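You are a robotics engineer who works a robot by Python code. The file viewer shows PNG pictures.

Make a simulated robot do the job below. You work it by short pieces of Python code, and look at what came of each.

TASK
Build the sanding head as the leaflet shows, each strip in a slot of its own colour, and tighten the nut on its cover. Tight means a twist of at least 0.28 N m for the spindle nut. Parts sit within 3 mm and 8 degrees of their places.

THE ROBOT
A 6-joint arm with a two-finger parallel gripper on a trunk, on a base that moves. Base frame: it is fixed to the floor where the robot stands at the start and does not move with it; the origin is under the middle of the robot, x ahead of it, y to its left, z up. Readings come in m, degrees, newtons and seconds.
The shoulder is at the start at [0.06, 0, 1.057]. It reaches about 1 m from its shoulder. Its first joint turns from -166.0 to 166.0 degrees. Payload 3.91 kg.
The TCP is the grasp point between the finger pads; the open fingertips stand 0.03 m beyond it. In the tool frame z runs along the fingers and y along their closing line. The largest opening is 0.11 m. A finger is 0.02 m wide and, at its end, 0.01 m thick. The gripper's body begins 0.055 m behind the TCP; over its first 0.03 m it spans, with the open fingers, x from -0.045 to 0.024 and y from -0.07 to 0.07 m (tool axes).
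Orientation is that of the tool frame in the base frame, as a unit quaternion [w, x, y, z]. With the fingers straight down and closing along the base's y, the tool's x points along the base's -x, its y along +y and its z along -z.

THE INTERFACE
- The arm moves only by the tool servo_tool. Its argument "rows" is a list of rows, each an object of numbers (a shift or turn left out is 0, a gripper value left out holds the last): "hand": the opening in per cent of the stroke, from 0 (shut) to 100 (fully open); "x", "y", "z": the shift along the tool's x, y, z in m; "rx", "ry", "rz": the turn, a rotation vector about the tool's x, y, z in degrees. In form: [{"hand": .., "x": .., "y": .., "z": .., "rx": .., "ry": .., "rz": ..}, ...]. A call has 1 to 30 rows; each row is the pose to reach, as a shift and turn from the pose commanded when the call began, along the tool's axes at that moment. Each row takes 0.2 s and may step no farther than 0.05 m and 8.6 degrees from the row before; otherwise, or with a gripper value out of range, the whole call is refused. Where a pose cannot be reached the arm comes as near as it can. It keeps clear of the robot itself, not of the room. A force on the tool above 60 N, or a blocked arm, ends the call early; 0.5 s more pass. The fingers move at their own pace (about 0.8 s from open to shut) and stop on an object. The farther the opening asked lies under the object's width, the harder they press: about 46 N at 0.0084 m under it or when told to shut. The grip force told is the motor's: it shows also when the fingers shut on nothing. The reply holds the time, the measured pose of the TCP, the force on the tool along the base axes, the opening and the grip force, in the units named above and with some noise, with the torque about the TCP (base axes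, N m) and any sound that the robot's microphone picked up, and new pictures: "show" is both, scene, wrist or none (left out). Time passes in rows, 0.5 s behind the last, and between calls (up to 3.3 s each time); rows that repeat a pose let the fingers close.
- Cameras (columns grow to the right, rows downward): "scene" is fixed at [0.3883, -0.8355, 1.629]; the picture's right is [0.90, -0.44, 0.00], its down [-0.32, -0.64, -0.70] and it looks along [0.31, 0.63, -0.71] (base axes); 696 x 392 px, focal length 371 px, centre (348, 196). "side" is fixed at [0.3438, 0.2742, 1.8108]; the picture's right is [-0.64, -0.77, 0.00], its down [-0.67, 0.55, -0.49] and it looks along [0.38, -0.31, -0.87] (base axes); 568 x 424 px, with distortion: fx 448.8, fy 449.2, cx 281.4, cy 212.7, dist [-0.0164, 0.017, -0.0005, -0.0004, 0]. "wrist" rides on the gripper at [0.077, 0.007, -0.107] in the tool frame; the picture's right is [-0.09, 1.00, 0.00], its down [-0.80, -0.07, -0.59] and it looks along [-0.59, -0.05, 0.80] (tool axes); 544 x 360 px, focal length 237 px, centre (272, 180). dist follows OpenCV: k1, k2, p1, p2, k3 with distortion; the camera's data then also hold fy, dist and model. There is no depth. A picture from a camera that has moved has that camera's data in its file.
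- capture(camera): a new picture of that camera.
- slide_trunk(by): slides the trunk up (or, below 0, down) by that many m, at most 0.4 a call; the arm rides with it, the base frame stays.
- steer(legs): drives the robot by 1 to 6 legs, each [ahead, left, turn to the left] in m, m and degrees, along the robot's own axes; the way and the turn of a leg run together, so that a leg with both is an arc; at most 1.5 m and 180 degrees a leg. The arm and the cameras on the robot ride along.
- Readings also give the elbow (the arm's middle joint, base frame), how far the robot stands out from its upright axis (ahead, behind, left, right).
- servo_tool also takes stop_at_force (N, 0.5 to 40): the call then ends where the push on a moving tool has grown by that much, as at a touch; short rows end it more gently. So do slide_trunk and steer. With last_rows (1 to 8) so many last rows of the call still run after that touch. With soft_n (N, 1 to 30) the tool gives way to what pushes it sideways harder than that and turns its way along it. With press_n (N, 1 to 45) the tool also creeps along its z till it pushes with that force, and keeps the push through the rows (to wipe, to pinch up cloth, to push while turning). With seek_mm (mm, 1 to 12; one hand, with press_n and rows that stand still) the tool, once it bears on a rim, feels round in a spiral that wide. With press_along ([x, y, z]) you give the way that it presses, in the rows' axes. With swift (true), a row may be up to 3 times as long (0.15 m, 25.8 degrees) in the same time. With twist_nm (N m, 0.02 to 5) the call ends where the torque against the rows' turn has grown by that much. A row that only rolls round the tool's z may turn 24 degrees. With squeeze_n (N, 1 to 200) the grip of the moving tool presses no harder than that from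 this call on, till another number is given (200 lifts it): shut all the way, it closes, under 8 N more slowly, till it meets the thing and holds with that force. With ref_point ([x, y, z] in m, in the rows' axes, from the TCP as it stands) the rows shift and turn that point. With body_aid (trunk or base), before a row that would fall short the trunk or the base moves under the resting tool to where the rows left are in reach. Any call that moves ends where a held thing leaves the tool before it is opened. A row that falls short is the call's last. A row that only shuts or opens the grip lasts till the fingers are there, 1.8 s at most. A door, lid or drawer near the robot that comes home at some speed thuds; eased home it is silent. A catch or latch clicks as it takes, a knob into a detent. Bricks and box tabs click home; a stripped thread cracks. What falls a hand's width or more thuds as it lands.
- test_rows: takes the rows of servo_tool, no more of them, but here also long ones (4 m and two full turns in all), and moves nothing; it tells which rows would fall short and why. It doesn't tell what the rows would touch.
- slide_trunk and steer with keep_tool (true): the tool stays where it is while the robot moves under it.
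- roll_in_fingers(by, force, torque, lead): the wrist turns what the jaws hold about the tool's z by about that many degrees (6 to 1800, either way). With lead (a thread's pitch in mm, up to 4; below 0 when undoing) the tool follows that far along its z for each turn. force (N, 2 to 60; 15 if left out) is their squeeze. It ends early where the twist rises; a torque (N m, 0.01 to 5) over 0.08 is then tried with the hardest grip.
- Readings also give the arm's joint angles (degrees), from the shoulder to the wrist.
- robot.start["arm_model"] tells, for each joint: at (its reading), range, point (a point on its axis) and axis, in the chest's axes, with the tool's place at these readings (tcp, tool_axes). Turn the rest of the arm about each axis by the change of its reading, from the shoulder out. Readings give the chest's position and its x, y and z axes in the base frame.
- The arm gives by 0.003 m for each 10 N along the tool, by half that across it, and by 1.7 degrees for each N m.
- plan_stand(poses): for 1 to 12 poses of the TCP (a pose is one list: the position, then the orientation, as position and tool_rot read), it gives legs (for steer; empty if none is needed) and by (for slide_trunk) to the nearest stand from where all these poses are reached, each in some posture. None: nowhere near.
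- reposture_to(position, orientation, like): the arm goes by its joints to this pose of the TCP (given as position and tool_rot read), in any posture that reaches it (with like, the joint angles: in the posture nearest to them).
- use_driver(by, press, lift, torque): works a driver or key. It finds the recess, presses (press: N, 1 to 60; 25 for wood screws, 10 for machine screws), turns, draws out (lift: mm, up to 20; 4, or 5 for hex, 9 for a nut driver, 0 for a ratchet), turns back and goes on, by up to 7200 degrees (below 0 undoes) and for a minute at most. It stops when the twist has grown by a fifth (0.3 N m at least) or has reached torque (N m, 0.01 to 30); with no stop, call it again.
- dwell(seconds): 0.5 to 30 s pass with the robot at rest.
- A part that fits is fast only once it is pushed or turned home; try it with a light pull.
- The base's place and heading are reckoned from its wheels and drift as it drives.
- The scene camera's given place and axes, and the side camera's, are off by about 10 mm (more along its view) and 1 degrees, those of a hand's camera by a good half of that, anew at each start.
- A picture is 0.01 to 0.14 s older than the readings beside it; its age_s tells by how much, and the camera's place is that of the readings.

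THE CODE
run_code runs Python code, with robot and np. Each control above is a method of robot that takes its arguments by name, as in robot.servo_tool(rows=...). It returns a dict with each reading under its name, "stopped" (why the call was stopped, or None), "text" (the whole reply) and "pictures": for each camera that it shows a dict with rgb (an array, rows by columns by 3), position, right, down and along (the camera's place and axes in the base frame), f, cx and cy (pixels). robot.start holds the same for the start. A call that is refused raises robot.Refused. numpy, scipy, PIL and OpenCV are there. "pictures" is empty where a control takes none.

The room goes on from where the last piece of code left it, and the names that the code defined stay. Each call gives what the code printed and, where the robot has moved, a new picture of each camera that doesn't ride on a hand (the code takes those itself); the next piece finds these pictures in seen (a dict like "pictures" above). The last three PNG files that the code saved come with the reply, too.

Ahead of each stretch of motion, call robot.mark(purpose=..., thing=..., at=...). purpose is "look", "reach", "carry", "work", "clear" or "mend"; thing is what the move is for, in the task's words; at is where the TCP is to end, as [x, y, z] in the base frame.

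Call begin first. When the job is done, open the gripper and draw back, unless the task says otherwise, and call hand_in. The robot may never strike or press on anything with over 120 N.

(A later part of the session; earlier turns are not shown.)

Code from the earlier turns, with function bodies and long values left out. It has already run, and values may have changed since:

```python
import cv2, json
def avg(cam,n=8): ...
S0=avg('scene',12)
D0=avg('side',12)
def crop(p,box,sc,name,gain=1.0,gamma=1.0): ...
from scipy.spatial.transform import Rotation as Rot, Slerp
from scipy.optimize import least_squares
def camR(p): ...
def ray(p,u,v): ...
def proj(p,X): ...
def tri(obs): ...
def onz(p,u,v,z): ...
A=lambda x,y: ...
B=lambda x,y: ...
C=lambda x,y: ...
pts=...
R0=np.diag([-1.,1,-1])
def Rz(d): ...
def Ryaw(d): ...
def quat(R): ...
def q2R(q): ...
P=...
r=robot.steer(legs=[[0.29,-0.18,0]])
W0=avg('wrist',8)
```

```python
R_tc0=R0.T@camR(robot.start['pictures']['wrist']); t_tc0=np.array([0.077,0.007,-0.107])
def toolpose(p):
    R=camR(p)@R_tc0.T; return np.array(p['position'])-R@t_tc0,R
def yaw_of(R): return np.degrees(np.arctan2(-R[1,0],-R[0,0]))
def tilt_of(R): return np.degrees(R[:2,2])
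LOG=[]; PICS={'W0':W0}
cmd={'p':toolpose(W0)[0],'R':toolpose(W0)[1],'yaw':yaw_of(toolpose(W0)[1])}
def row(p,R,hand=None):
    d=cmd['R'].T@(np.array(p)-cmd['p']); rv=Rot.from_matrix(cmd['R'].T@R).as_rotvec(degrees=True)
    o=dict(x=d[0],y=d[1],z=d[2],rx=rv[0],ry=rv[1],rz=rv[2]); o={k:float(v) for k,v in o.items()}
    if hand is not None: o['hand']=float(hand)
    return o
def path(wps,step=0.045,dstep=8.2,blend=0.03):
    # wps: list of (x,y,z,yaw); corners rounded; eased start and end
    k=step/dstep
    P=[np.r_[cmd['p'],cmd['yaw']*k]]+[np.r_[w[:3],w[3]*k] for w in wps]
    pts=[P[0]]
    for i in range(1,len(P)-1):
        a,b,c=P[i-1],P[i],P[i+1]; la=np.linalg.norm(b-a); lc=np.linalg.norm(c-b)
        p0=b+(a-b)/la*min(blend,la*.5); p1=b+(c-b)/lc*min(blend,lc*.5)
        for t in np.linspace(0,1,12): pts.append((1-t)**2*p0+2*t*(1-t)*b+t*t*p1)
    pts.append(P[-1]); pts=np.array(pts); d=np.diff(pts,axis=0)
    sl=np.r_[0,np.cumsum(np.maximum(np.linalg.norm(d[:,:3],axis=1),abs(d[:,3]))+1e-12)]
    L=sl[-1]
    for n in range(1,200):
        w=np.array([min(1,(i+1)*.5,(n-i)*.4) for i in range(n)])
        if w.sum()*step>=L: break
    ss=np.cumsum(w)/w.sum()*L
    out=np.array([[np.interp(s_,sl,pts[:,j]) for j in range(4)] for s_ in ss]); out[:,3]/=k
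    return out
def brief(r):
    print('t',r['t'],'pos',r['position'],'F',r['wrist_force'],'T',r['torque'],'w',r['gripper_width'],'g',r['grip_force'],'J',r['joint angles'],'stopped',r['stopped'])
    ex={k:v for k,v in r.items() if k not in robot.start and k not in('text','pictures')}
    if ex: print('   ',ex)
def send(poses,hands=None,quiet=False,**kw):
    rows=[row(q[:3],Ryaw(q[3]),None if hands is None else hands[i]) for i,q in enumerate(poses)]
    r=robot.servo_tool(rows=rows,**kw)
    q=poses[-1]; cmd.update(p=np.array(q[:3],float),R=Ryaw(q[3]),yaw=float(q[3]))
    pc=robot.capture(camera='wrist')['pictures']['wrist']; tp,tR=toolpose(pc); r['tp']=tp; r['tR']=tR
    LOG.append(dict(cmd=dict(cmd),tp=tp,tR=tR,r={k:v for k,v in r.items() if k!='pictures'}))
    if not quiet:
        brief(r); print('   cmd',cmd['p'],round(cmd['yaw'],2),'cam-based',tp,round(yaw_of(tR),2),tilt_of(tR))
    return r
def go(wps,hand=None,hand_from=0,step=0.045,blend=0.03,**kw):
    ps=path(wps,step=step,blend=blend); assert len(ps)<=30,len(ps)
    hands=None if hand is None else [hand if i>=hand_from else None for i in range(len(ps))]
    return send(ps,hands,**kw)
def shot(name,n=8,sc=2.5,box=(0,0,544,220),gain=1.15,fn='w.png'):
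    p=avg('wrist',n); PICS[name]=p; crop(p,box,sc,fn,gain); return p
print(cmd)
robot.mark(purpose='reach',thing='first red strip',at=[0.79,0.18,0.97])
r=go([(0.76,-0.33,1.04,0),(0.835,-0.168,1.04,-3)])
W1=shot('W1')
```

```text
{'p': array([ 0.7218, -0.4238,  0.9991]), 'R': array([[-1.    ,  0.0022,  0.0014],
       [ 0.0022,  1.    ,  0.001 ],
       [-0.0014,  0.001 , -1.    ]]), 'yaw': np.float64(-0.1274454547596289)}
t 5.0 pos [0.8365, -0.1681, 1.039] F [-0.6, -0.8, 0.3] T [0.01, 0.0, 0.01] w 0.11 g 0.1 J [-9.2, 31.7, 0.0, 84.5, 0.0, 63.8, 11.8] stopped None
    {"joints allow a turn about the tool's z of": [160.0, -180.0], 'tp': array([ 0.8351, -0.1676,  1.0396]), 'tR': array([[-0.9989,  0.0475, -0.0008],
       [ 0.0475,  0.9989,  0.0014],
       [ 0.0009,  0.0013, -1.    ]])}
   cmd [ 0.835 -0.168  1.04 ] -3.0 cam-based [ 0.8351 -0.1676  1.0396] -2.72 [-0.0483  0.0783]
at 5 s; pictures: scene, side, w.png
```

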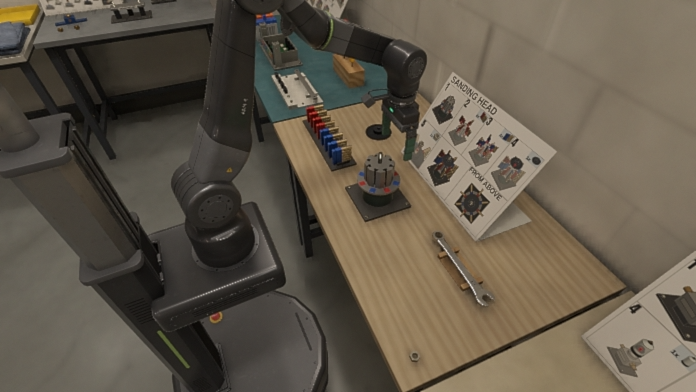

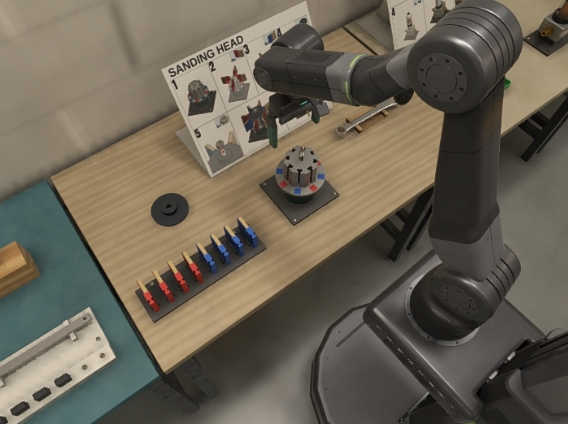

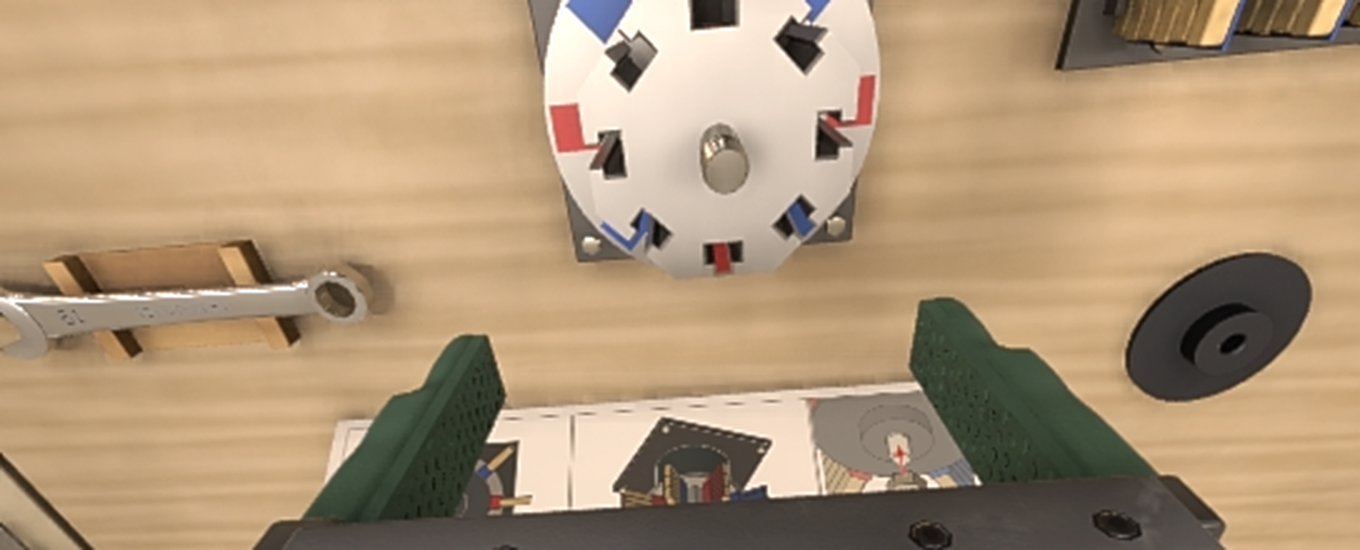

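```python
S1=avg('scene',8); D1=avg('side',8); PICS.update(S0=S0,D0=D0,S1=S1,D1=D1)
def brief(r):
    print('t',r['t'],'pos',r['position'],'F',r['wrist_force'],'T',r['torque'],'w',r['gripper_width'],'g',r['grip_force'],'J',r['joint angles'],'stopped',r['stopped'])
    ex={k:v for k,v in r.items() if k not in robot.start and k not in('text','pictures','tp','tR') and not k.startswith('joints allow')}
    if ex: print('   ',ex)
crop(W1,(215,0,360,120),9,'a.png',1.0)
crop(W1,(150,100,440,240),5,'b.png',1.3)
crop(W0,(400,40,544,220),6,'c.png',1.3)
```

```text
at 5 s; pictures: a.png, b.png, c.png
```

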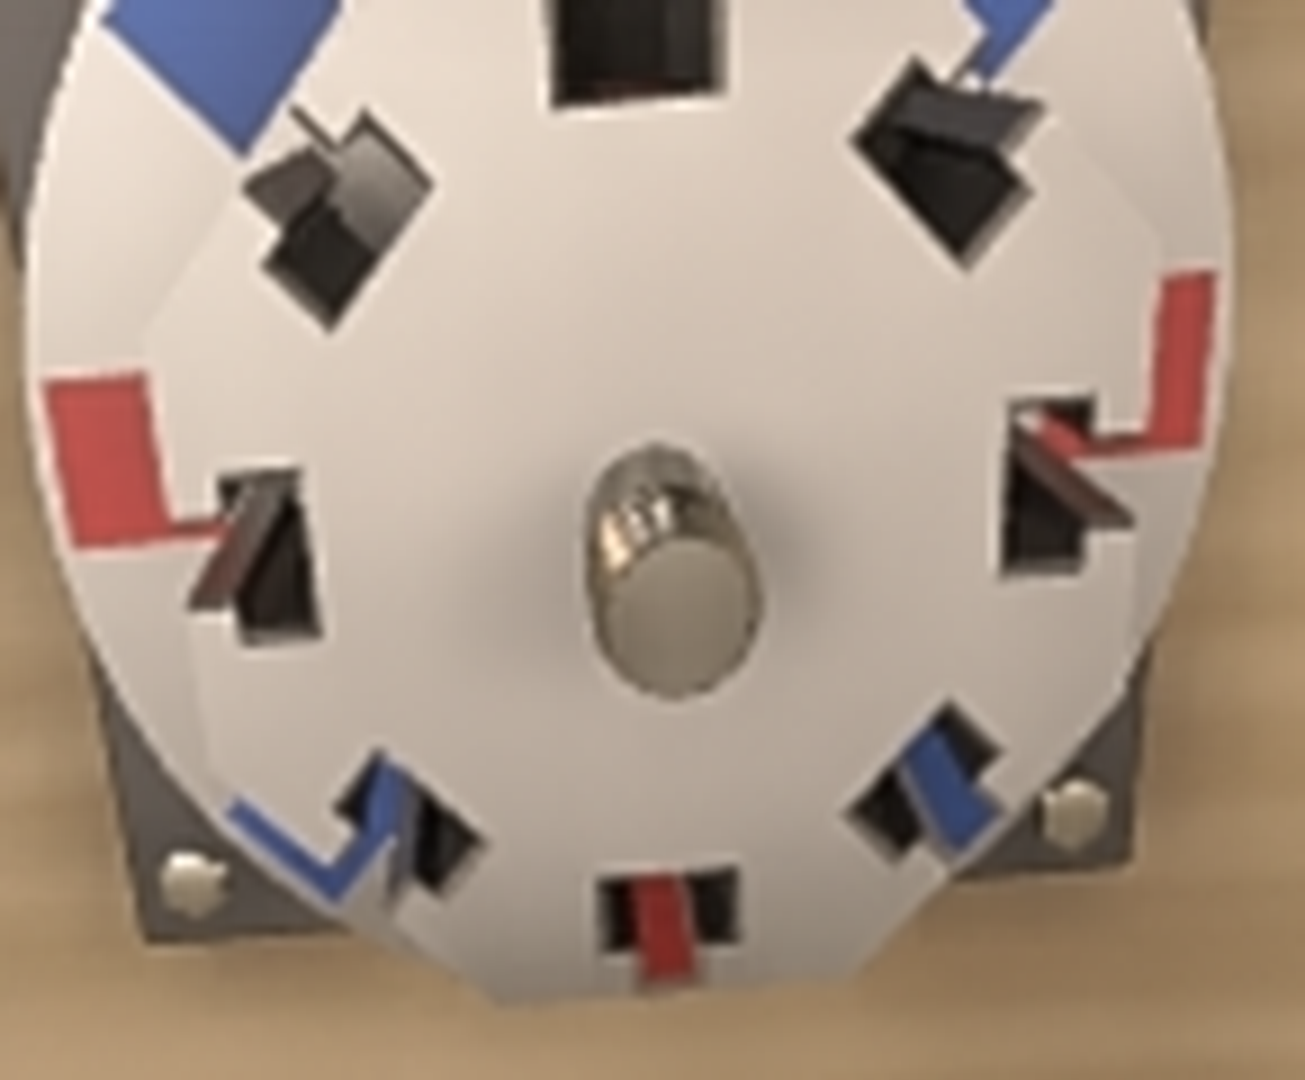

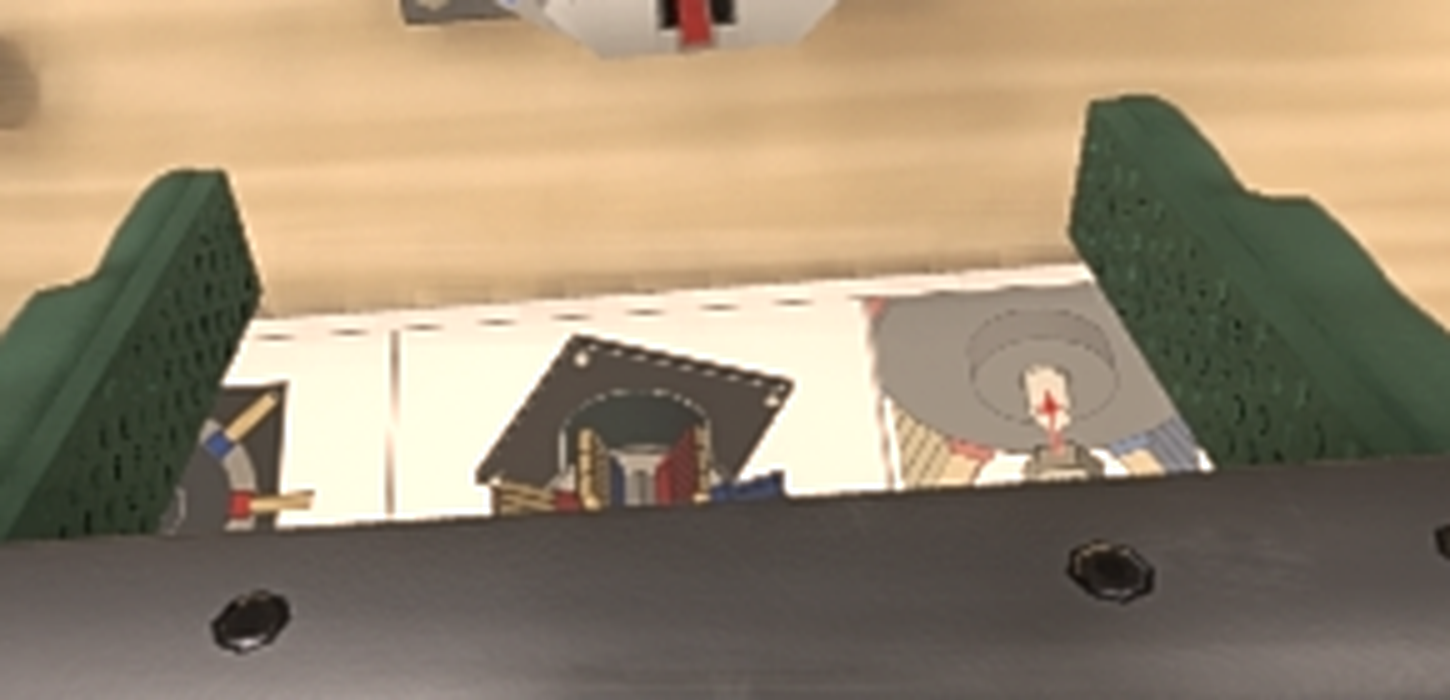

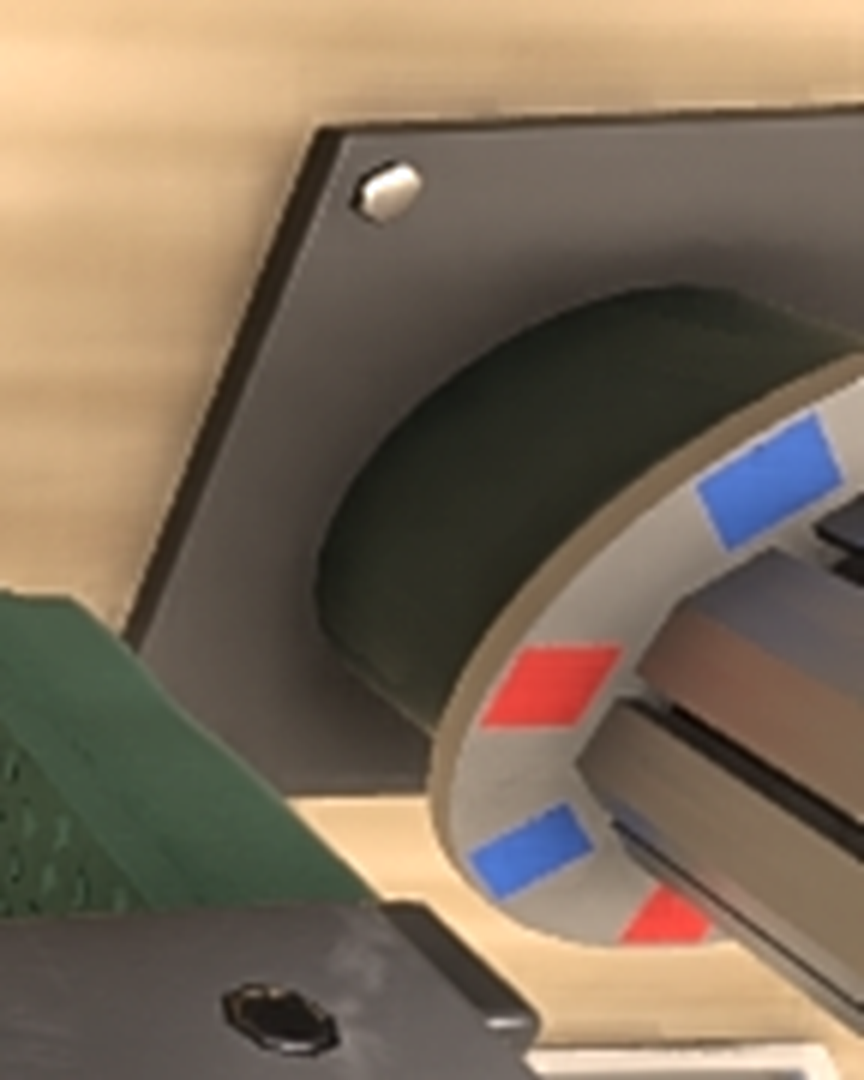

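```python
def adj(p,dx):
    q=dict(p); R=camR(p); q['position']=np.array(p['position'])+R@dx[:3]; R2=R@Rot.from_rotvec(dx[3:]).as_matrix()
    q['right'],q['down'],q['along']=R2.T; return q
PAR={}  # name: [value, prior mean, prior sd]
def par(n,v,sd): PAR[n]=[np.array(v,float).ravel(),np.array(v,float).ravel(),np.ones(np.size(v))*sd]
d2r=np.pi/180
par('S',np.zeros(6),np.r_[.015,.015,.02,[1*d2r]*3]); par('D',np.zeros(6),np.r_[.015,.015,.02,[1*d2r]*3]); par('W',np.zeros(6),np.r_[.004,.004,.006,[.5*d2r]*3])
par('hub',[.79,-.165,-3],[.1,.1,10]); par('ztop',.945,.1); par('zfl',.885,.1); par('zsp',.975,.1); par('zpl',.81,.1)
par('slot',[.029,.036,.04,.007,.003],.01); par('mark',[.044,.058,.007],.01); par('plate',[.075,.066],.01); par('fing',[.01,.055,.03],[.001,.0003,.0007])
OBS=[]
def hubpt(v,k,r,t,z):
    a=(v['hub'][2]+45*k)*d2r; return np.array([v['hub'][0]+r*np.cos(a)-t*np.sin(a),v['hub'][1]+r*np.sin(a)+t*np.cos(a),z])
def slotc(k,i,s): return lambda v: hubpt(v,k,v['slot'][i],s*v['slot'][3 if i<2 else 4],v['ztop'][0])
def markc(k,i,s): return lambda v: hubpt(v,k,v['mark'][i] if i>=0 else v['mark'][:2].mean(),s*v['mark'][2],v['zfl'][0])
def platec(a,b,i): return lambda v: hubpt(v,0,a*v['plate'][i],b*v['plate'][i],v['zpl'][0]+.003*i)
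def free(n,X0=None):
    if n not in PAR: par(n,X0,.2)
    return lambda v:v[n]
def fingc(pic,a,b): 
    tp,tR=toolpose(PICS[pic]); return lambda v: tp+tR@(v['fing']*[a,b,1])
def ob(pic,uv,fn,sd=.5): OBS.append((pic,np.array(uv,float),fn,sd))
a1=lambda x,y:(215+x/9,y/9); c0=lambda x,y:(400+x/6,40+y/6)
for k,i,s_,xy in [(0,0,-1,(596,874)),(0,0,1,(742,866)),(0,1,-1,(602,954)),(0,1,1,(743,946)),
 (1,0,-1,(843,815)),(1,0,1,(950,697)),(1,1,1,(1004,752)),(1,1,-1,(896,868)),
 (2,0,-1,(1000,578)),(2,0,1,(1008,399)),(2,1,-1,(1084,574)),(2,1,1,(1098,394)),(2,2,-1,(1138,527)),
 (3,0,-1,(967,273)),(3,0,1,(848,139)),(3,1,-1,(1034,193)),(3,1,1,(914,56)),(3,2,-1,(1048,103)),
 (4,0,-1,(727,97)),(4,0,1,(551,110)),
 (5,0,-1,(437,183)),(5,0,1,(331,335)),(5,1,-1,(364,108)),(5,1,1,(259,264)),(5,2,1,(240,187)),
 (6,0,-1,(302,468)),(6,0,1,(325,640)),(6,1,-1,(217,474)),(6,1,1,(242,646)),(6,2,1,(187,611)),
 (7,0,-1,(380,747)),(7,0,1,(489,843)),(7,1,-1,(332,807)),(7,1,1,(442,901))]: ob('W1',a1(*xy),slotc(k,i,s_),.35)
for k,i,s_,xy in [(6,1,-1,(43,380)),(6,1,1,(75,550)),(2,1,1,(1218,270)),(2,1,-1,(1201,447)),(5,1,1,(101,18))]: ob('W1',a1(*xy),markc(k,i,s_),.35)
for k,i,s_,xy in [(5,1,-1,(816,411)),(5,1,1,(696,487)),(5,0,1,(729,552)),(5,0,-1,(846,480)),(6,1,-1,(524,646)),(6,1,1,(481,728)),(6,0,1,(576,728)),(6,0,-1,(624,646)),(7,1,-1,(469,858)),(7,1,1,(500,900)),(7,0,1,(595,846)),(7,0,-1,(567,802))]: ob('W0',c0(*xy),markc(k,i,s_),.35)
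ob('W1',a1(678,617),lambda v:hubpt(v,0,0,0,v['zsp'][0]))
ob('W1',a1(143,944),platec(1,-1,0)); ob('W1',a1(1134,866),platec(1,1,0)); ob('W1',a1(192,885),platec(1,-1,1)); ob('W1',a1(1076,815),platec(1,1,1))
ob('W0',c0(345,130),platec(-1,-1,0)); ob('W0',c0(392,193),platec(-1,-1,1))
def two(key,fn,sd=.6):
    (_,u,v),(_,u2,v2)=pts[key]; ob('D0',(u,v),fn,sd); ob('S0',(u2,v2),fn,sd)
two('spindle base',lambda v:hubpt(v,0,0,0,v['ztop'][0])); two('spindle top',lambda v:hubpt(v,0,0,0,v['zsp'][0]))
two('plate -x+y',platec(-1,1,0)); two('plate -x-y',platec(-1,-1,0)); two('screw1',platec(-1,1,1)); two('screw2',platec(-1,-1,1))
two('mark red -x',markc(4,-1,0),.4); two('mark blue',markc(3,-1,0),.4); two('mark blue2',markc(5,-1,0),.4)
ob('D0',B(336,541)[1:],markc(2,-1,0),.4); ob('D0',B(295,411)[1:],markc(1,-1,0),.4); ob('S0',C(776,761)[1:],markc(6,-1,0),.4); ob('S0',C(847,705)[1:],markc(7,-1,0),.4)
for k in ['cover hole','rack -x+y','rack -x-y','blue8 foot','blue8 tip','red1 foot','red1 tip','nut','ring','leaf TL','leaf TR','leaf BL','leaf BR']: two(k,free(k,tri(pts[k])[0]))
ob('W1',(1233/2.5,344/2.5),free('cover hole')); ob('W1',(336/2.5,297/2.5),free('ring')); ob('W0',(807/2.5,460/2.5),free('ring')); ob('W0',(208/2.5,23/2.5),free('nut')); ob('W1',(337/2.5,422/2.5),free('leaf BR'),1)
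ob('W1',(1062/2.5,69/2.5),free('rack +x-y',[.84,0,.81])); ob('S0',C(533,548)[1:],free('rack +x-y'))
for (a,b),uv in {(1,-1):(194.4,134),(-1,-1):(202.4,158.6),(1,1):(368,120),(-1,1):(363.8,146.4)}.items(): ob('W1',uv,fingc('W1',a,b),.6)
def solve(show=True,thr=2.5):
    names=list(PAR); sz=np.cumsum([0]+[len(PAR[n][0]) for n in names])
    un=lambda x:{n:x[sz[i]:sz[i+1]] for i,n in enumerate(names)}
    m=np.concatenate([PAR[n][1] for n in names]); sd=np.concatenate([PAR[n][2] for n in names])
    used=sorted({o[0] for o in OBS}); idx={k:[i for i,o in enumerate(OBS) if o[0]==k] for k in used}
    UV=np.array([o[1] for o in OBS]); SD=np.array([o[3] for o in OBS])[:,None]
    def res(x):
        v=un(x); out=np.zeros((len(OBS),2))
        for k in used:
            c=adj(PICS[k],v[k[0]])
            if 'n'+k in v: c=adj(c,v['n'+k])
            out[idx[k]]=proj(c,[OBS[i][2](v) for i in idx[k]])
        return np.r_[((out-UV)/SD).ravel(),(x-m)/sd]
    so=least_squares(res,np.concatenate([PAR[n][0] for n in names]),x_scale=np.minimum(sd,.01),loss='soft_l1',f_scale=2)
    v=un(so.x); e=un(np.sqrt(np.diag(np.linalg.inv(so.jac.T@so.jac))))
    for n in names: PAR[n][0]=v[n]
    rr=res(so.x)[:2*len(OBS)].reshape(-1,2); print('rms',np.sqrt((rr**2).mean()))
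    for i,o in enumerate(OBS):
        if abs(rr[i]).max()>thr: print('outl',i,o[0],o[1],rr[i]*o[3])
    if show:
        for n in names:
            if not n.startswith('nW'): print(n,v[n],'+-',e[n])
    return v
V=solve()
def cw(p): return adj(p,V['W'])
```

```text
rms 0.49384025684751787
S [-0.005   0.0014  0.0086  0.0029 -0.018  -0.0054] +- [0.0048 0.0055 0.0042 0.0051 0.0046 0.0038]
D [-0.0076  0.009  -0.0045  0.0061  0.0057 -0.0037] +- [0.0048 0.0061 0.0047 0.0057 0.0044 0.0027]
W [-0.0056  0.0054  0.0006 -0.0106  0.0006 -0.0062] +- [0.0003 0.0006 0.0011 0.002  0.0012 0.0009]
hub [ 0.7964 -0.1566 -2.7947] +- [0.0005 0.0002 0.0562]
ztop [0.9575] +- [0.0014]
zfl [0.8974] +- [0.0012]
zsp [0.9899] +- [0.0017]
zpl [0.8269] +- [0.0013]
slot [0.0281 0.035  0.0391 0.0064 0.0033] +- [0.0001 0.0002 0.0002 0.0001 0.0001]
mark [0.0432 0.0598 0.0079] +- [0.0002 0.0001 0.0001]
plate [0.0748 0.0652] +- [0.0003 0.0003]
fing [0.0094 0.055  0.0301] +- [0.0002 0.0003 0.0007]
cover hole [0.961  0.1353 0.8353] +- [0.0015 0.0019 0.0025]
rack -x+y [0.7346 0.3195 0.8247] +- [0.0021 0.0024 0.0043]
rack -x-y [0.7207 0.0124 0.824 ] +- [0.0017 0.0015 0.0029]
blue8 foot [0.7381 0.0337 0.886 ] +- [0.0016 0.0015 0.0027]
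blue8 tip [0.7992 0.0281 0.8828] +- [0.0017 0.0015 0.0028]
red1 foot [0.7513 0.2985 0.8867] +- [0.002  0.0022 0.0038]
red1 tip [0.8126 0.2945 0.8841] +- [0.0022 0.0022 0.0039]
nut [ 0.6392 -0.6078  0.8242] +- [0.0007 0.0015 0.0024]
ring [ 0.8649 -0.3685  0.839 ] +- [0.0009 0.0006 0.0015]
leaf TL [ 1.123  -0.0088  1.0837] +- [0.0027 0.0017 0.0028]
leaf TR [ 1.1029 -0.4283  1.0831] +- [0.0025 0.0019 0.0026]
leaf BL [ 0.9735 -0.0021  0.8238] +- [0.0023 0.0017 0.0033]
leaf BR [ 0.9519 -0.4194  0.8246] +- [0.0017 0.0015 0.0025]
rack +x-y [0.8089 0.0088 0.8228] +- [0.0011 0.0025 0.0046]
at 5 s; pictures: none, as the robot has not moved
```

```python
robot.mark(purpose='reach',thing='first red strip',at=[0.766,0.184,0.94])
r=go([(0.80,0.02,1.03,-2.8),(0.766,0.184,0.985,-2.8),(0.766,0.184,0.94,-2.8)],hand=21,hand_from=2)
W2=shot('W2')
crop(W2,(200,40,370,210),7,'a.png',1.15)
```

```text
t 7.8 pos [0.7658, 0.1841, 0.939] F [1.0, 0.0, 0.8] T [-0.02, 0.02, -0.01] w 0.0228 g 0.0 J [-47.8, 46.9, 0.0, 76.9, 0.1, 56.5, 50.4] stopped None
   cmd [0.766 0.184 0.94 ] -2.8 cam-based [0.7648 0.1845 0.9393] -2.77 [-0.1636 -0.1611]
at 8 s; pictures: scene, side, w.png, a.png
```

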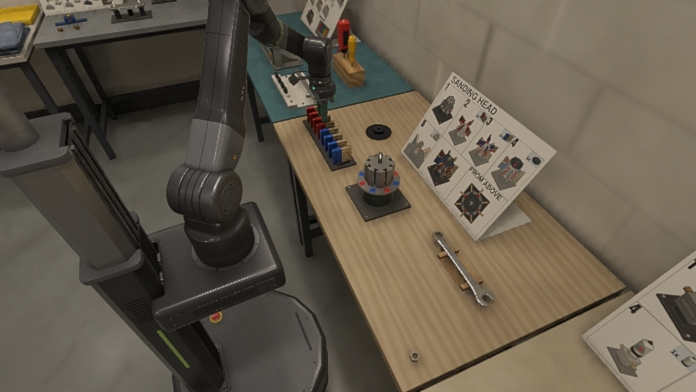

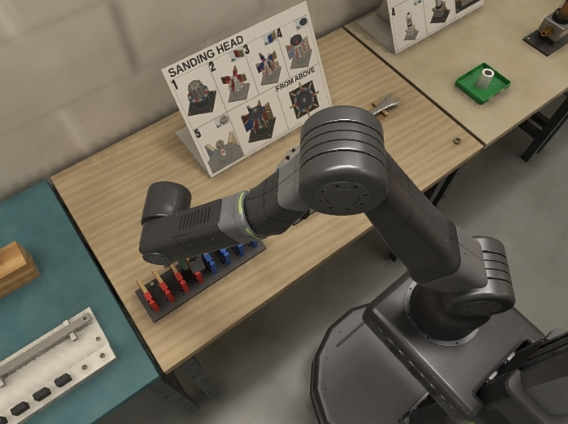

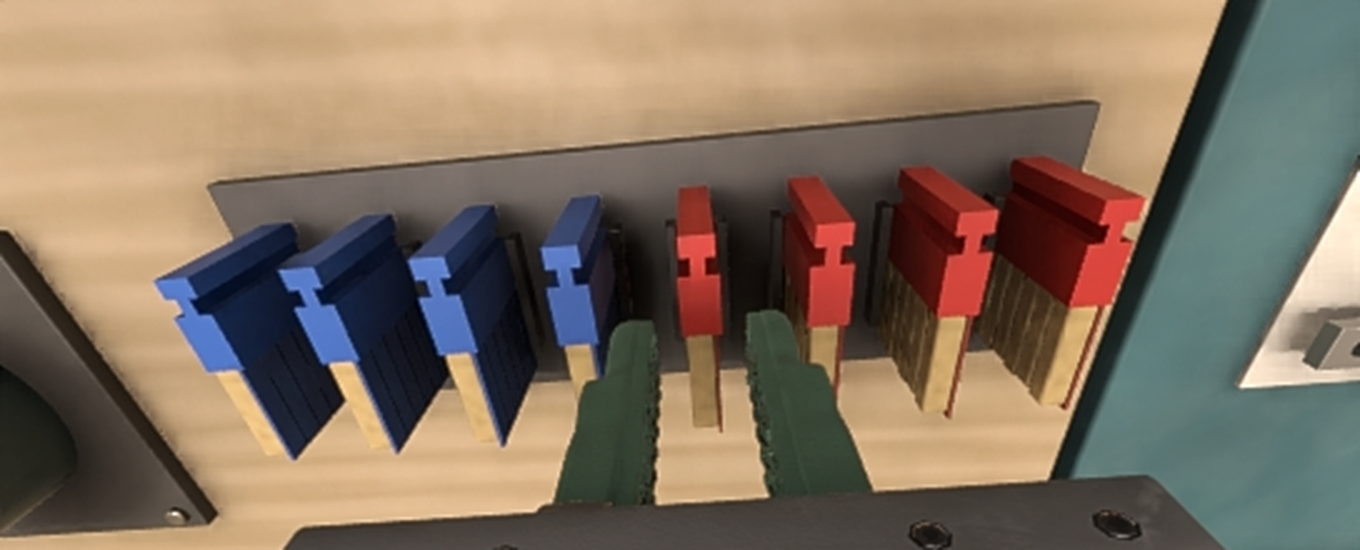

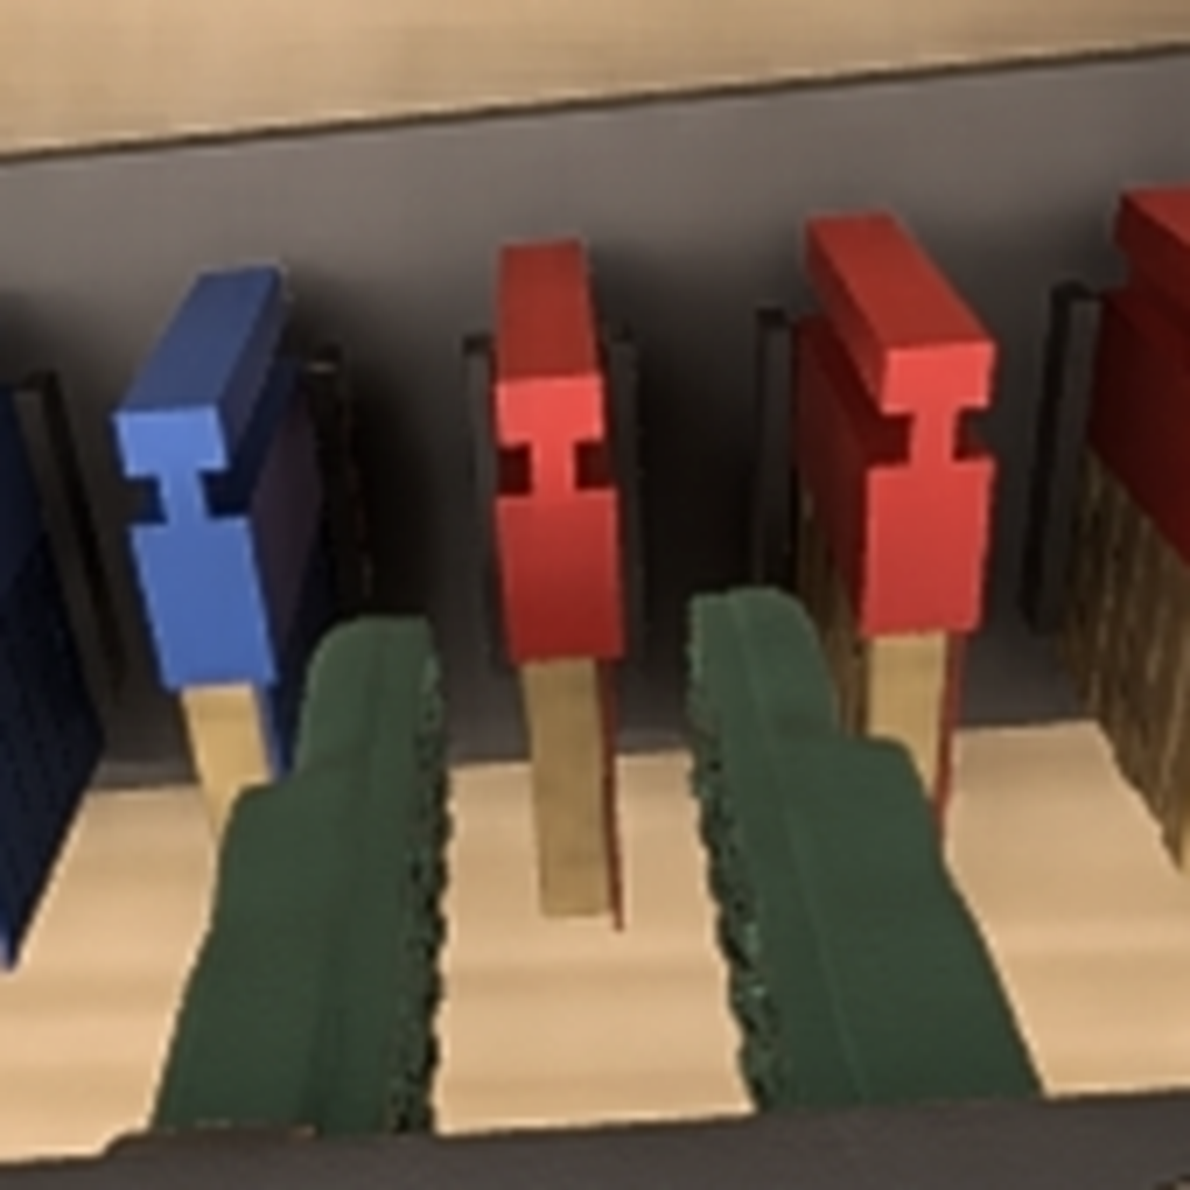

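```python
crop(W2,(55,65,225,195),8,'a.png',1.2)
crop(W2,(305,30,475,175),8,'b.png',1.2)
```

```text
at 8 s; pictures: a.png, b.png
```

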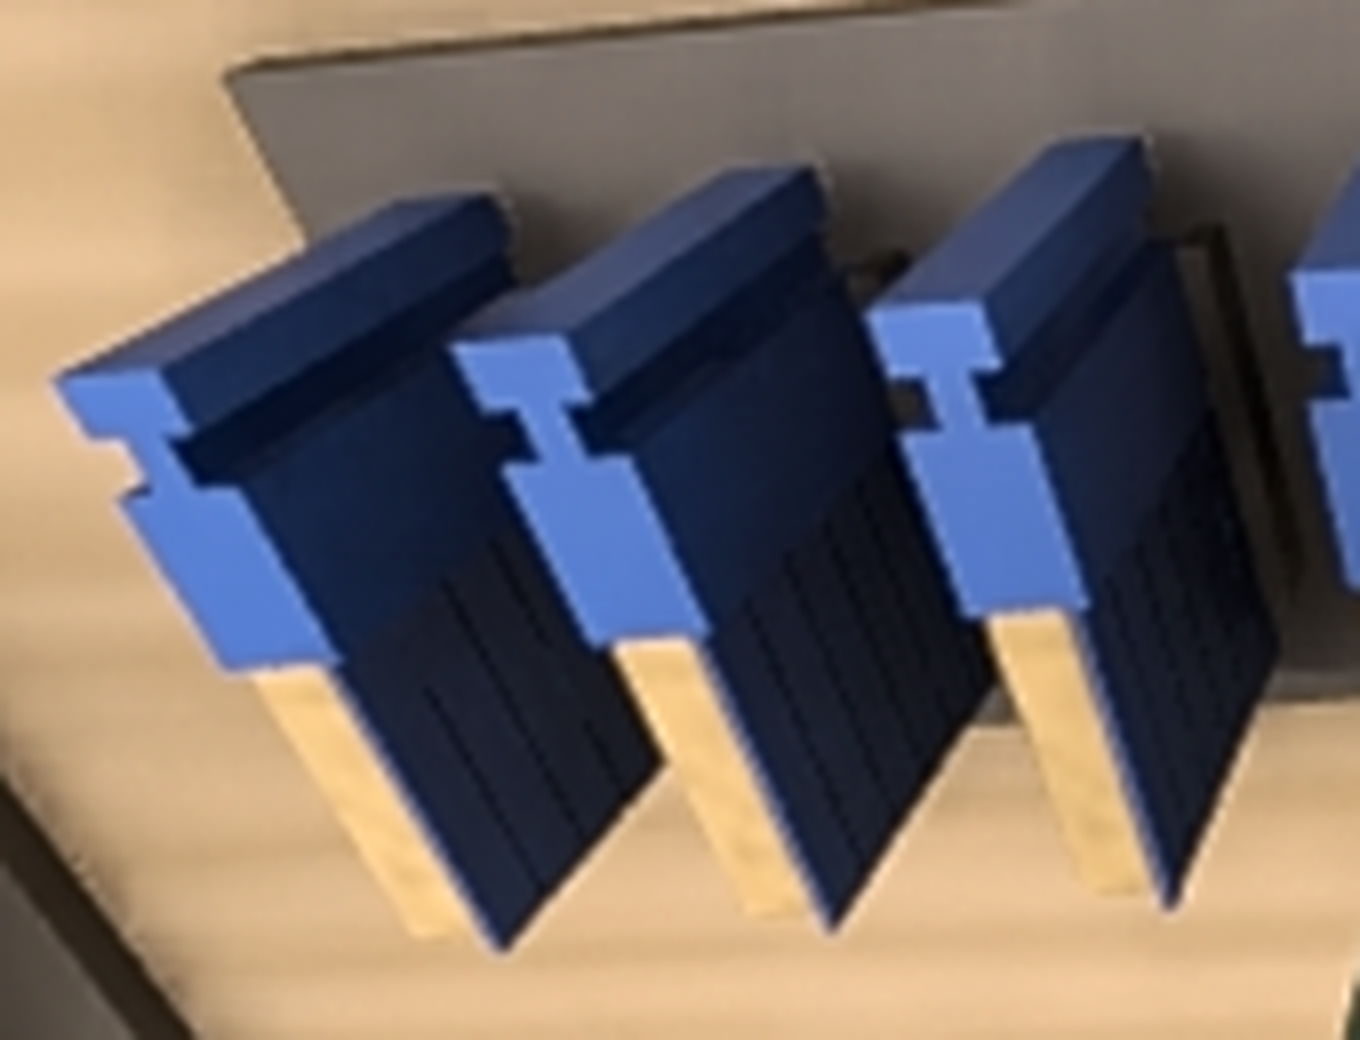

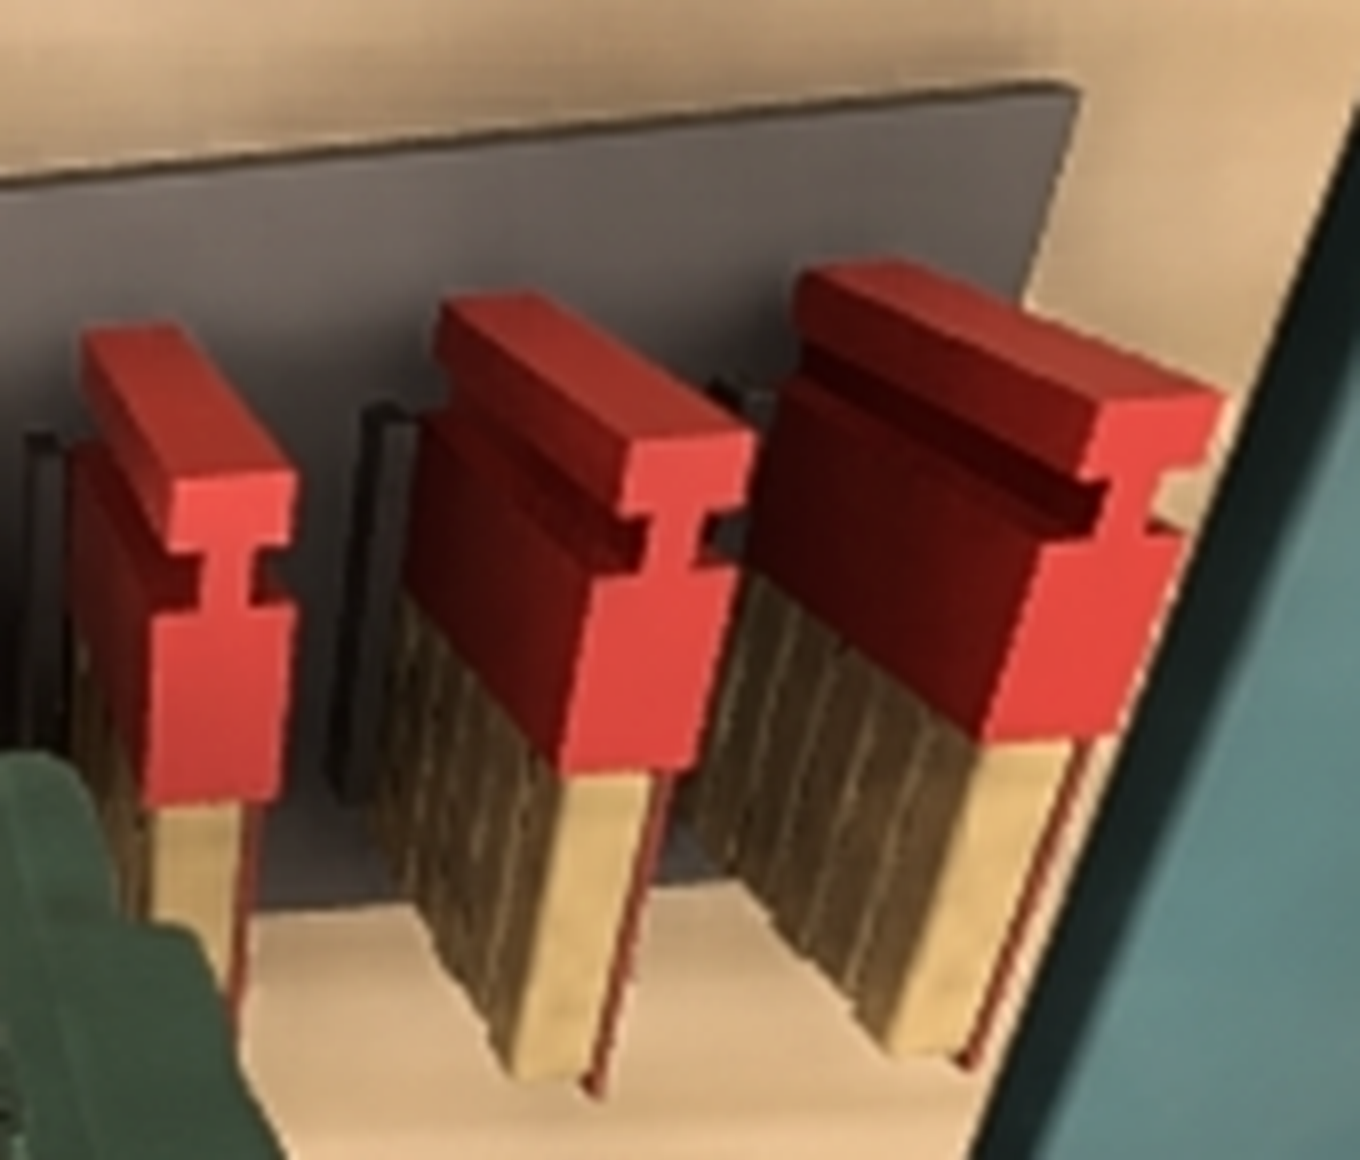

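```python
par('su',[0,.006,.011,.029],[1e-6,.005,.005,.005]); par('sw',[.005,.005,.006,.006],.003); par('sz',[.885,.058],[.05,.01]); par('rack',[.735,.034,-2.8,.038],[.05,.05,3,.003])
for i in range(8): par(f'nWs{i}',[0,0],.0003)
def strip_pt(v,i,u,t,z):
    a=v['rack'][2]*d2r; u=u+v[f'nWs{i}'][0]; t=t+i*v['rack'][3]+v[f'nWs{i}'][1]
    return np.array([v['rack'][0]+u*np.cos(a)-t*np.sin(a),v['rack'][1]+u*np.sin(a)+t*np.cos(a),z])
def stripc(i,j,s,bot=0): return lambda v: strip_pt(v,i,v['su'][j],s*v['sw'][0 if j<2 else 2],v['sz'][0]-bot*v['sz'][1])
La=lambda x,y:(55+x/8,65+y/8); Rb=lambda x,y:(305+x/8,30+y/8); Mi=lambda x,y:(200+x/7,40+y/7)
data={0:(La,[(52,381),(159,372),(87,438),(192,432),(118,497),(240,487),(224,673),(343,662),(402,198),(490,192)]),
1:(La,[(449,345),(562,335),(481,409),(590,400),(500,467),(632,455),(588,646),(711,636),(728,171),(812,165)]),
2:(La,[(866,311),(979,302),(889,377),(1001,367),(900,435),(1029,424),(962,617),(1089,606),(1057,142),(1143,135)]),
3:(Mi,[(113,413),(217,406),(124,477),(228,469),(130,526),(247,517),(163,689),(275,680),(202,273),(278,267)]),
4:(Mi,[(496,381),(601,373),(500,447),(605,438),(496,496),(617,487),(511,662),(625,655),(502,246),(580,240)]),
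5:(Rb,[(173,479),(298,470),(167,553),(290,544),(152,614),(296,602),(144,808),(277,798),(84,329),(177,322)]),
6:(Rb,[(631,441),(757,430),(617,517),(743,507),(594,578),(740,566),(559,775),(696,766),(441,298),(533,290)]),
7:(Rb,[(1099,402),(1228,391),(1077,478),(1203,468),(1044,543),(1188,531),(977,744),(1119,733),(805,267),(897,259)])}
for i,(f,c) in data.items():
    for n,xy in enumerate(c): ob('W2',f(*xy),stripc(i,(n//2)%4,(-1,1)[n%2],n//8),.35)
ob('W2',La(224,78),free('rack -x-y')); ob('W2',Rb(1080,92),free('rack -x+y'))
ob('W2',(177/2.5,516/2.5),platec(1,1,1))
ob('D0',A(903,358)[1:],lambda v:strip_pt(v,0,.003,0,v['sz'][0]));ob('S0',C(349,440)[1:],lambda v:strip_pt(v,0,.003,0,v['sz'][0]))
ob('D0',A(186,818)[1:],lambda v:strip_pt(v,7,.003,0,v['sz'][0]));ob('S0',C(138,105)[1:],lambda v:strip_pt(v,7,.003,0,v['sz'][0]))
for k in('W0','W1','W2'): par('n'+k,np.zeros(6),np.r_[[.0003]*3,[.05*d2r]*3])
V=solve()
for i in range(8): print(i,V[f'nWs{i}'],strip_pt(V,i,.023,0,V['sz'][0]))
```

```text
rms 0.5450529545480418
S [-0.006   0.0003  0.0072  0.0015 -0.0175 -0.0052] +- [0.0042 0.0049 0.0037 0.0044 0.0039 0.0037]
D [-0.0077  0.0092 -0.0063  0.0058  0.0058 -0.0039] +- [0.0045 0.0058 0.003  0.0053 0.004  0.0023]
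W [-0.0055  0.0058  0.0006 -0.0076 -0.0004 -0.0061] +- [0.0004 0.0006 0.0012 0.0014 0.0012 0.0012]
hub [ 0.7962 -0.1566 -2.8513] +- [0.0005 0.0002 0.0934]
ztop [0.9581] +- [0.0014]
zfl [0.897] +- [0.0012]
zsp [0.9903] +- [0.0018]
zpl [0.8262] +- [0.0013]
slot [0.028  0.0349 0.039  0.0064 0.0033] +- [0.0001 0.0002 0.0002 0.0001 0.0001]
mark [0.0433 0.0599 0.008 ] +- [0.0002 0.0001 0.0001]
plate [0.0748 0.0652] +- [0.0003 0.0003]
fing [0.0094 0.055  0.0301] +- [0.0002 0.0003 0.0007]
cover hole [0.9612 0.1358 0.8342] +- [0.0014 0.0016 0.0022]
rack -x+y [0.7352 0.3211 0.8245] +- [0.0009 0.0017 0.003 ]
rack -x-y [0.7207 0.0124 0.8237] +- [0.0007 0.0012 0.0019]
blue8 foot [0.7378 0.034  0.8854] +- [0.0016 0.0014 0.0026]
blue8 tip [0.7991 0.0284 0.8821] +- [0.0017 0.0014 0.0027]
red1 foot [0.7513 0.2994 0.8856] +- [0.0018 0.0016 0.0033]
red1 tip [0.8127 0.2954 0.883 ] +- [0.002  0.0017 0.0033]
nut [ 0.6384 -0.6082  0.824 ] +- [0.0008 0.0014 0.0023]
ring [ 0.8644 -0.3687  0.8386] +- [0.0009 0.0006 0.0016]
leaf TL [ 1.1235 -0.0085  1.0834] +- [0.0025 0.0015 0.0027]
leaf TR [ 1.1031 -0.4285  1.0831] +- [0.0023 0.0017 0.0025]
leaf BL [ 0.9738 -0.0018  0.8229] +- [0.0022 0.0016 0.0031]
leaf BR [ 0.9517 -0.4198  0.8242] +- [0.0017 0.0015 0.0024]
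rack +x-y [0.8087 0.0092 0.822 ] +- [0.0011 0.0025 0.0044]
su [-0.      0.006   0.0114  0.0298] +- [0.     0.0001 0.0001 0.0002]
sw [0.0051 0.005  0.0062 0.006 ] +- [0.0001 0.003  0.0001 0.003 ]
sz [0.8848 0.0556] +- [0.0015 0.0004]
rack [ 0.7349  0.0343 -2.7214  0.0379] +- [0.0007 0.001  0.1046 0.0002]
0 [-0.  0.] [0.7579 0.0332 0.8848]
1 [-0.     -0.0001] [0.7597 0.0709 0.8848]
2 [ 0. -0.] [0.7616 0.1088 0.8848]
3 [ 0. -0.] [0.7633 0.1467 0.8848]
4 [-0.      0.0002] [0.7651 0.1847 0.8848]
5 [-0.      0.0001] [0.7669 0.2225 0.8848]
6 [-0.      0.0001] [0.7687 0.2604 0.8848]
7 [ 0.     -0.0002] [0.7705 0.298  0.8848]
at 8 s; pictures: none, as the robot has not moved
```

```python
robot.mark(purpose='reach',thing='first red strip',at=[0.766,0.1845,0.88])
ps=list(path([(0.766,0.1843,0.880,-2.8)],step=0.03)); n=len(ps)
r=send(ps+[ps[-1]]*2,[None]*(n+1)+[0])
W3=shot('W3',box=(150,0,420,215),sc=5)
```

```text
t 9.5 pos [0.7671, 0.1832, 0.8798] F [0.7, 0.6, -0.2] T [0.01, 0.03, -0.01] w 0.0107 g 46.0 J [-47.7, 52.4, 0.0, 78.3, 0.3, 49.4, 50.3] stopped None
    {'mean force': [0.3, -0.11, -0.15]}
   cmd [0.766  0.1843 0.88  ] -2.8 cam-based [0.765  0.1841 0.8784] -2.79 [-0.1565  0.0352]
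at 10 s; pictures: scene, side, w.png
```

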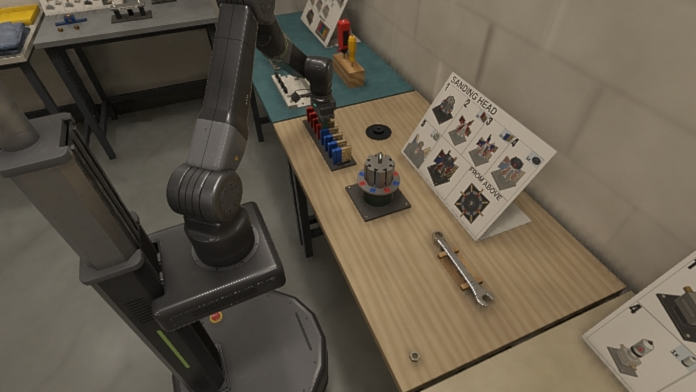

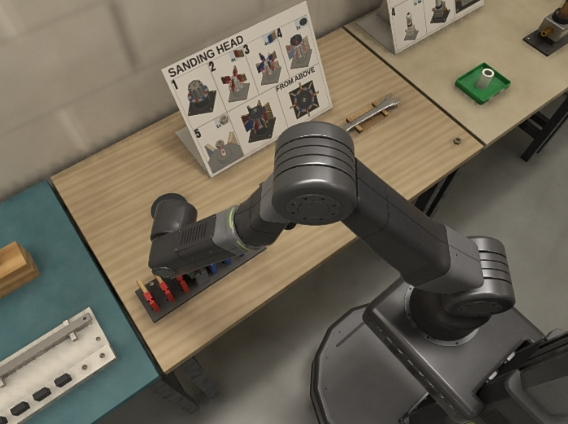

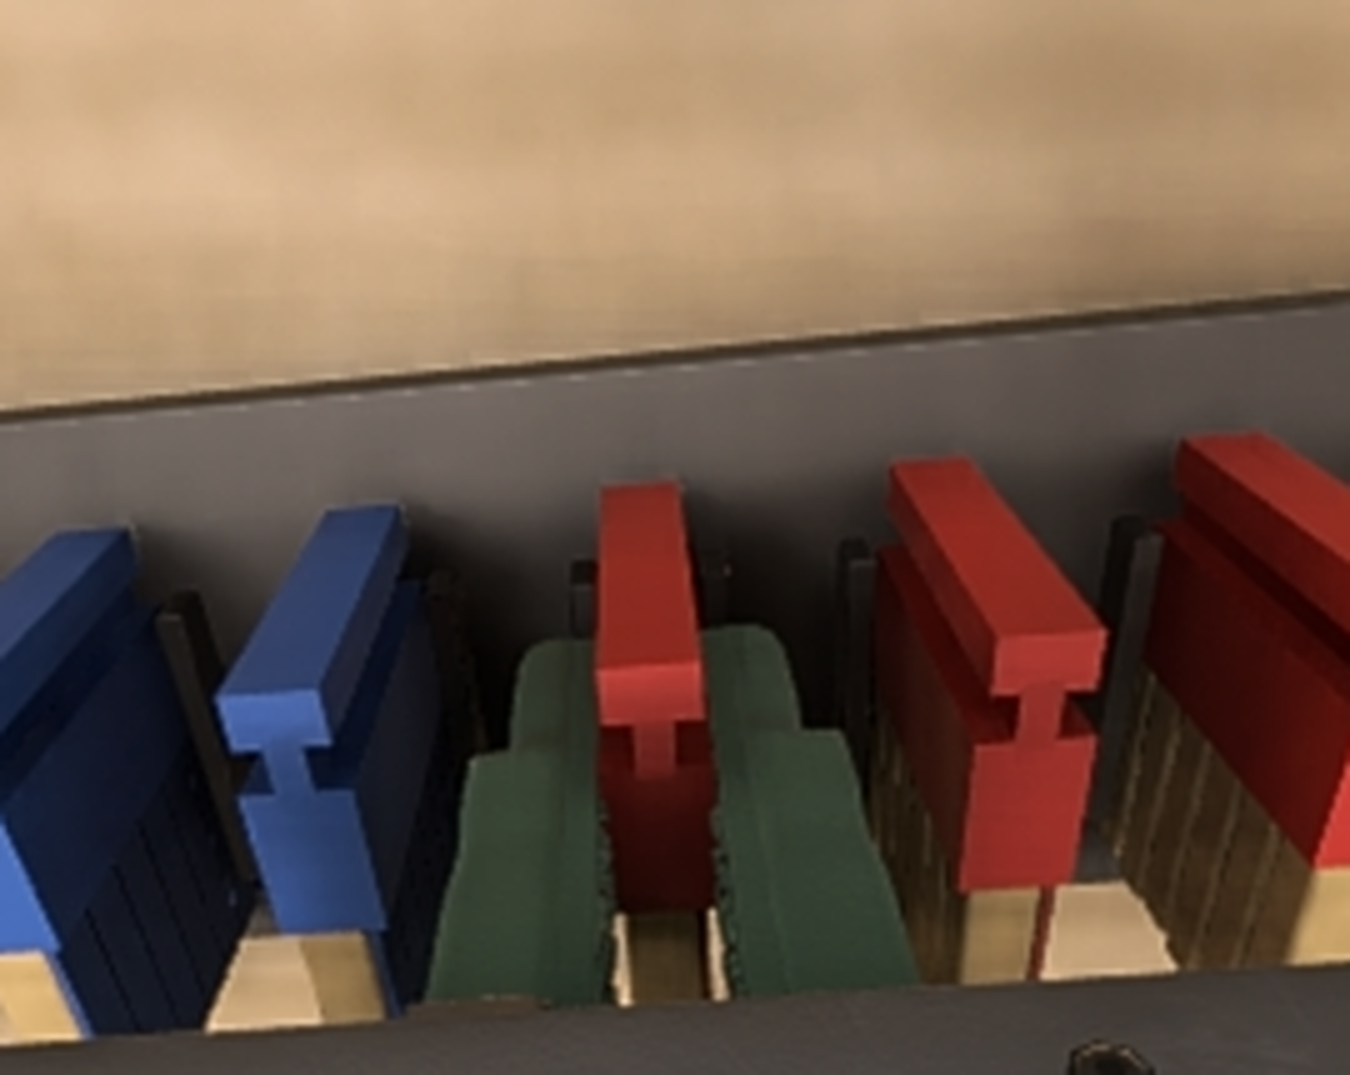

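```python
M3=lambda x,y:(150+x/5,y/5)
for i,c in {3:[(217,695),(318,687),(229,754),(331,745),(238,798),(354,790),(276,934),(387,927),(328,510),(398,504)],5:[(996,637),(1106,629),(990,697),(1097,689),(973,744),(1096,735),(958,891),(1073,884),(892,464),(968,457)]}.items():
    for n,xy in enumerate(c): ob('W3',M3(*xy),stripc(i,(n//2)%4,(-1,1)[n%2],n//8),.35)
par('nW3',np.zeros(6),np.r_[[.0003]*3,[.05*d2r]*3])
V=solve(False)
for k in('W','hub','ztop','sz','su','rack','nW2','nW3'): print(k,V[k])
def slotpose(k,rad,z):
    p=hubpt(V,k,rad,0,z); return (p[0],p[1],z,V['hub'][2]+45*k)
T=slotpose(0,.0515,1.021); print(T)
robot.mark(purpose='carry',thing='first red strip',at=[float(T[0]),float(T[1]),0.952])
r=go([(0.766,0.1843,0.99,-2.8),(T[0],T[1],1.05,T[3]),T],blend=0.035)
W4=shot('W4',box=(180,0,390,190),sc=6.5,gain=1)
```

```text
rms 0.5932333073753279
W [-0.0054  0.0058  0.0006 -0.0071 -0.0009 -0.0062]
hub [ 0.7962 -0.1566 -2.8657]
ztop [0.9581]
sz [0.8832 0.0558]
su [-0.      0.0062  0.0115  0.03  ]
rack [ 0.7354  0.0332 -2.7576  0.0382]
nW2 [-0.      0.0001  0.0004  0.0002  0.      0.0004]
nW3 [ 0.      0.     -0.0005  0.0002 -0.     -0.0003]
(np.float64(0.8476026182611572), np.float64(-0.15921055304834947), 1.021, np.float64(-2.8657054929192096))
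t 12.3 pos [0.8482, -0.1601, 1.0192] F [0.1, -0.4, -0.9] T [0.0, 0.03, -0.01] w 0.0107 g 46.0 J [-9.8, 34.5, 0.0, 83.5, 0.1, 62.2, 12.5] stopped None
   cmd [ 0.8476 -0.1592  1.021 ] -2.87 cam-based [ 0.8463 -0.1596  1.02  ] -2.84 [-0.3205 -0.0282]
at 12 s; pictures: scene, side, w.png
```

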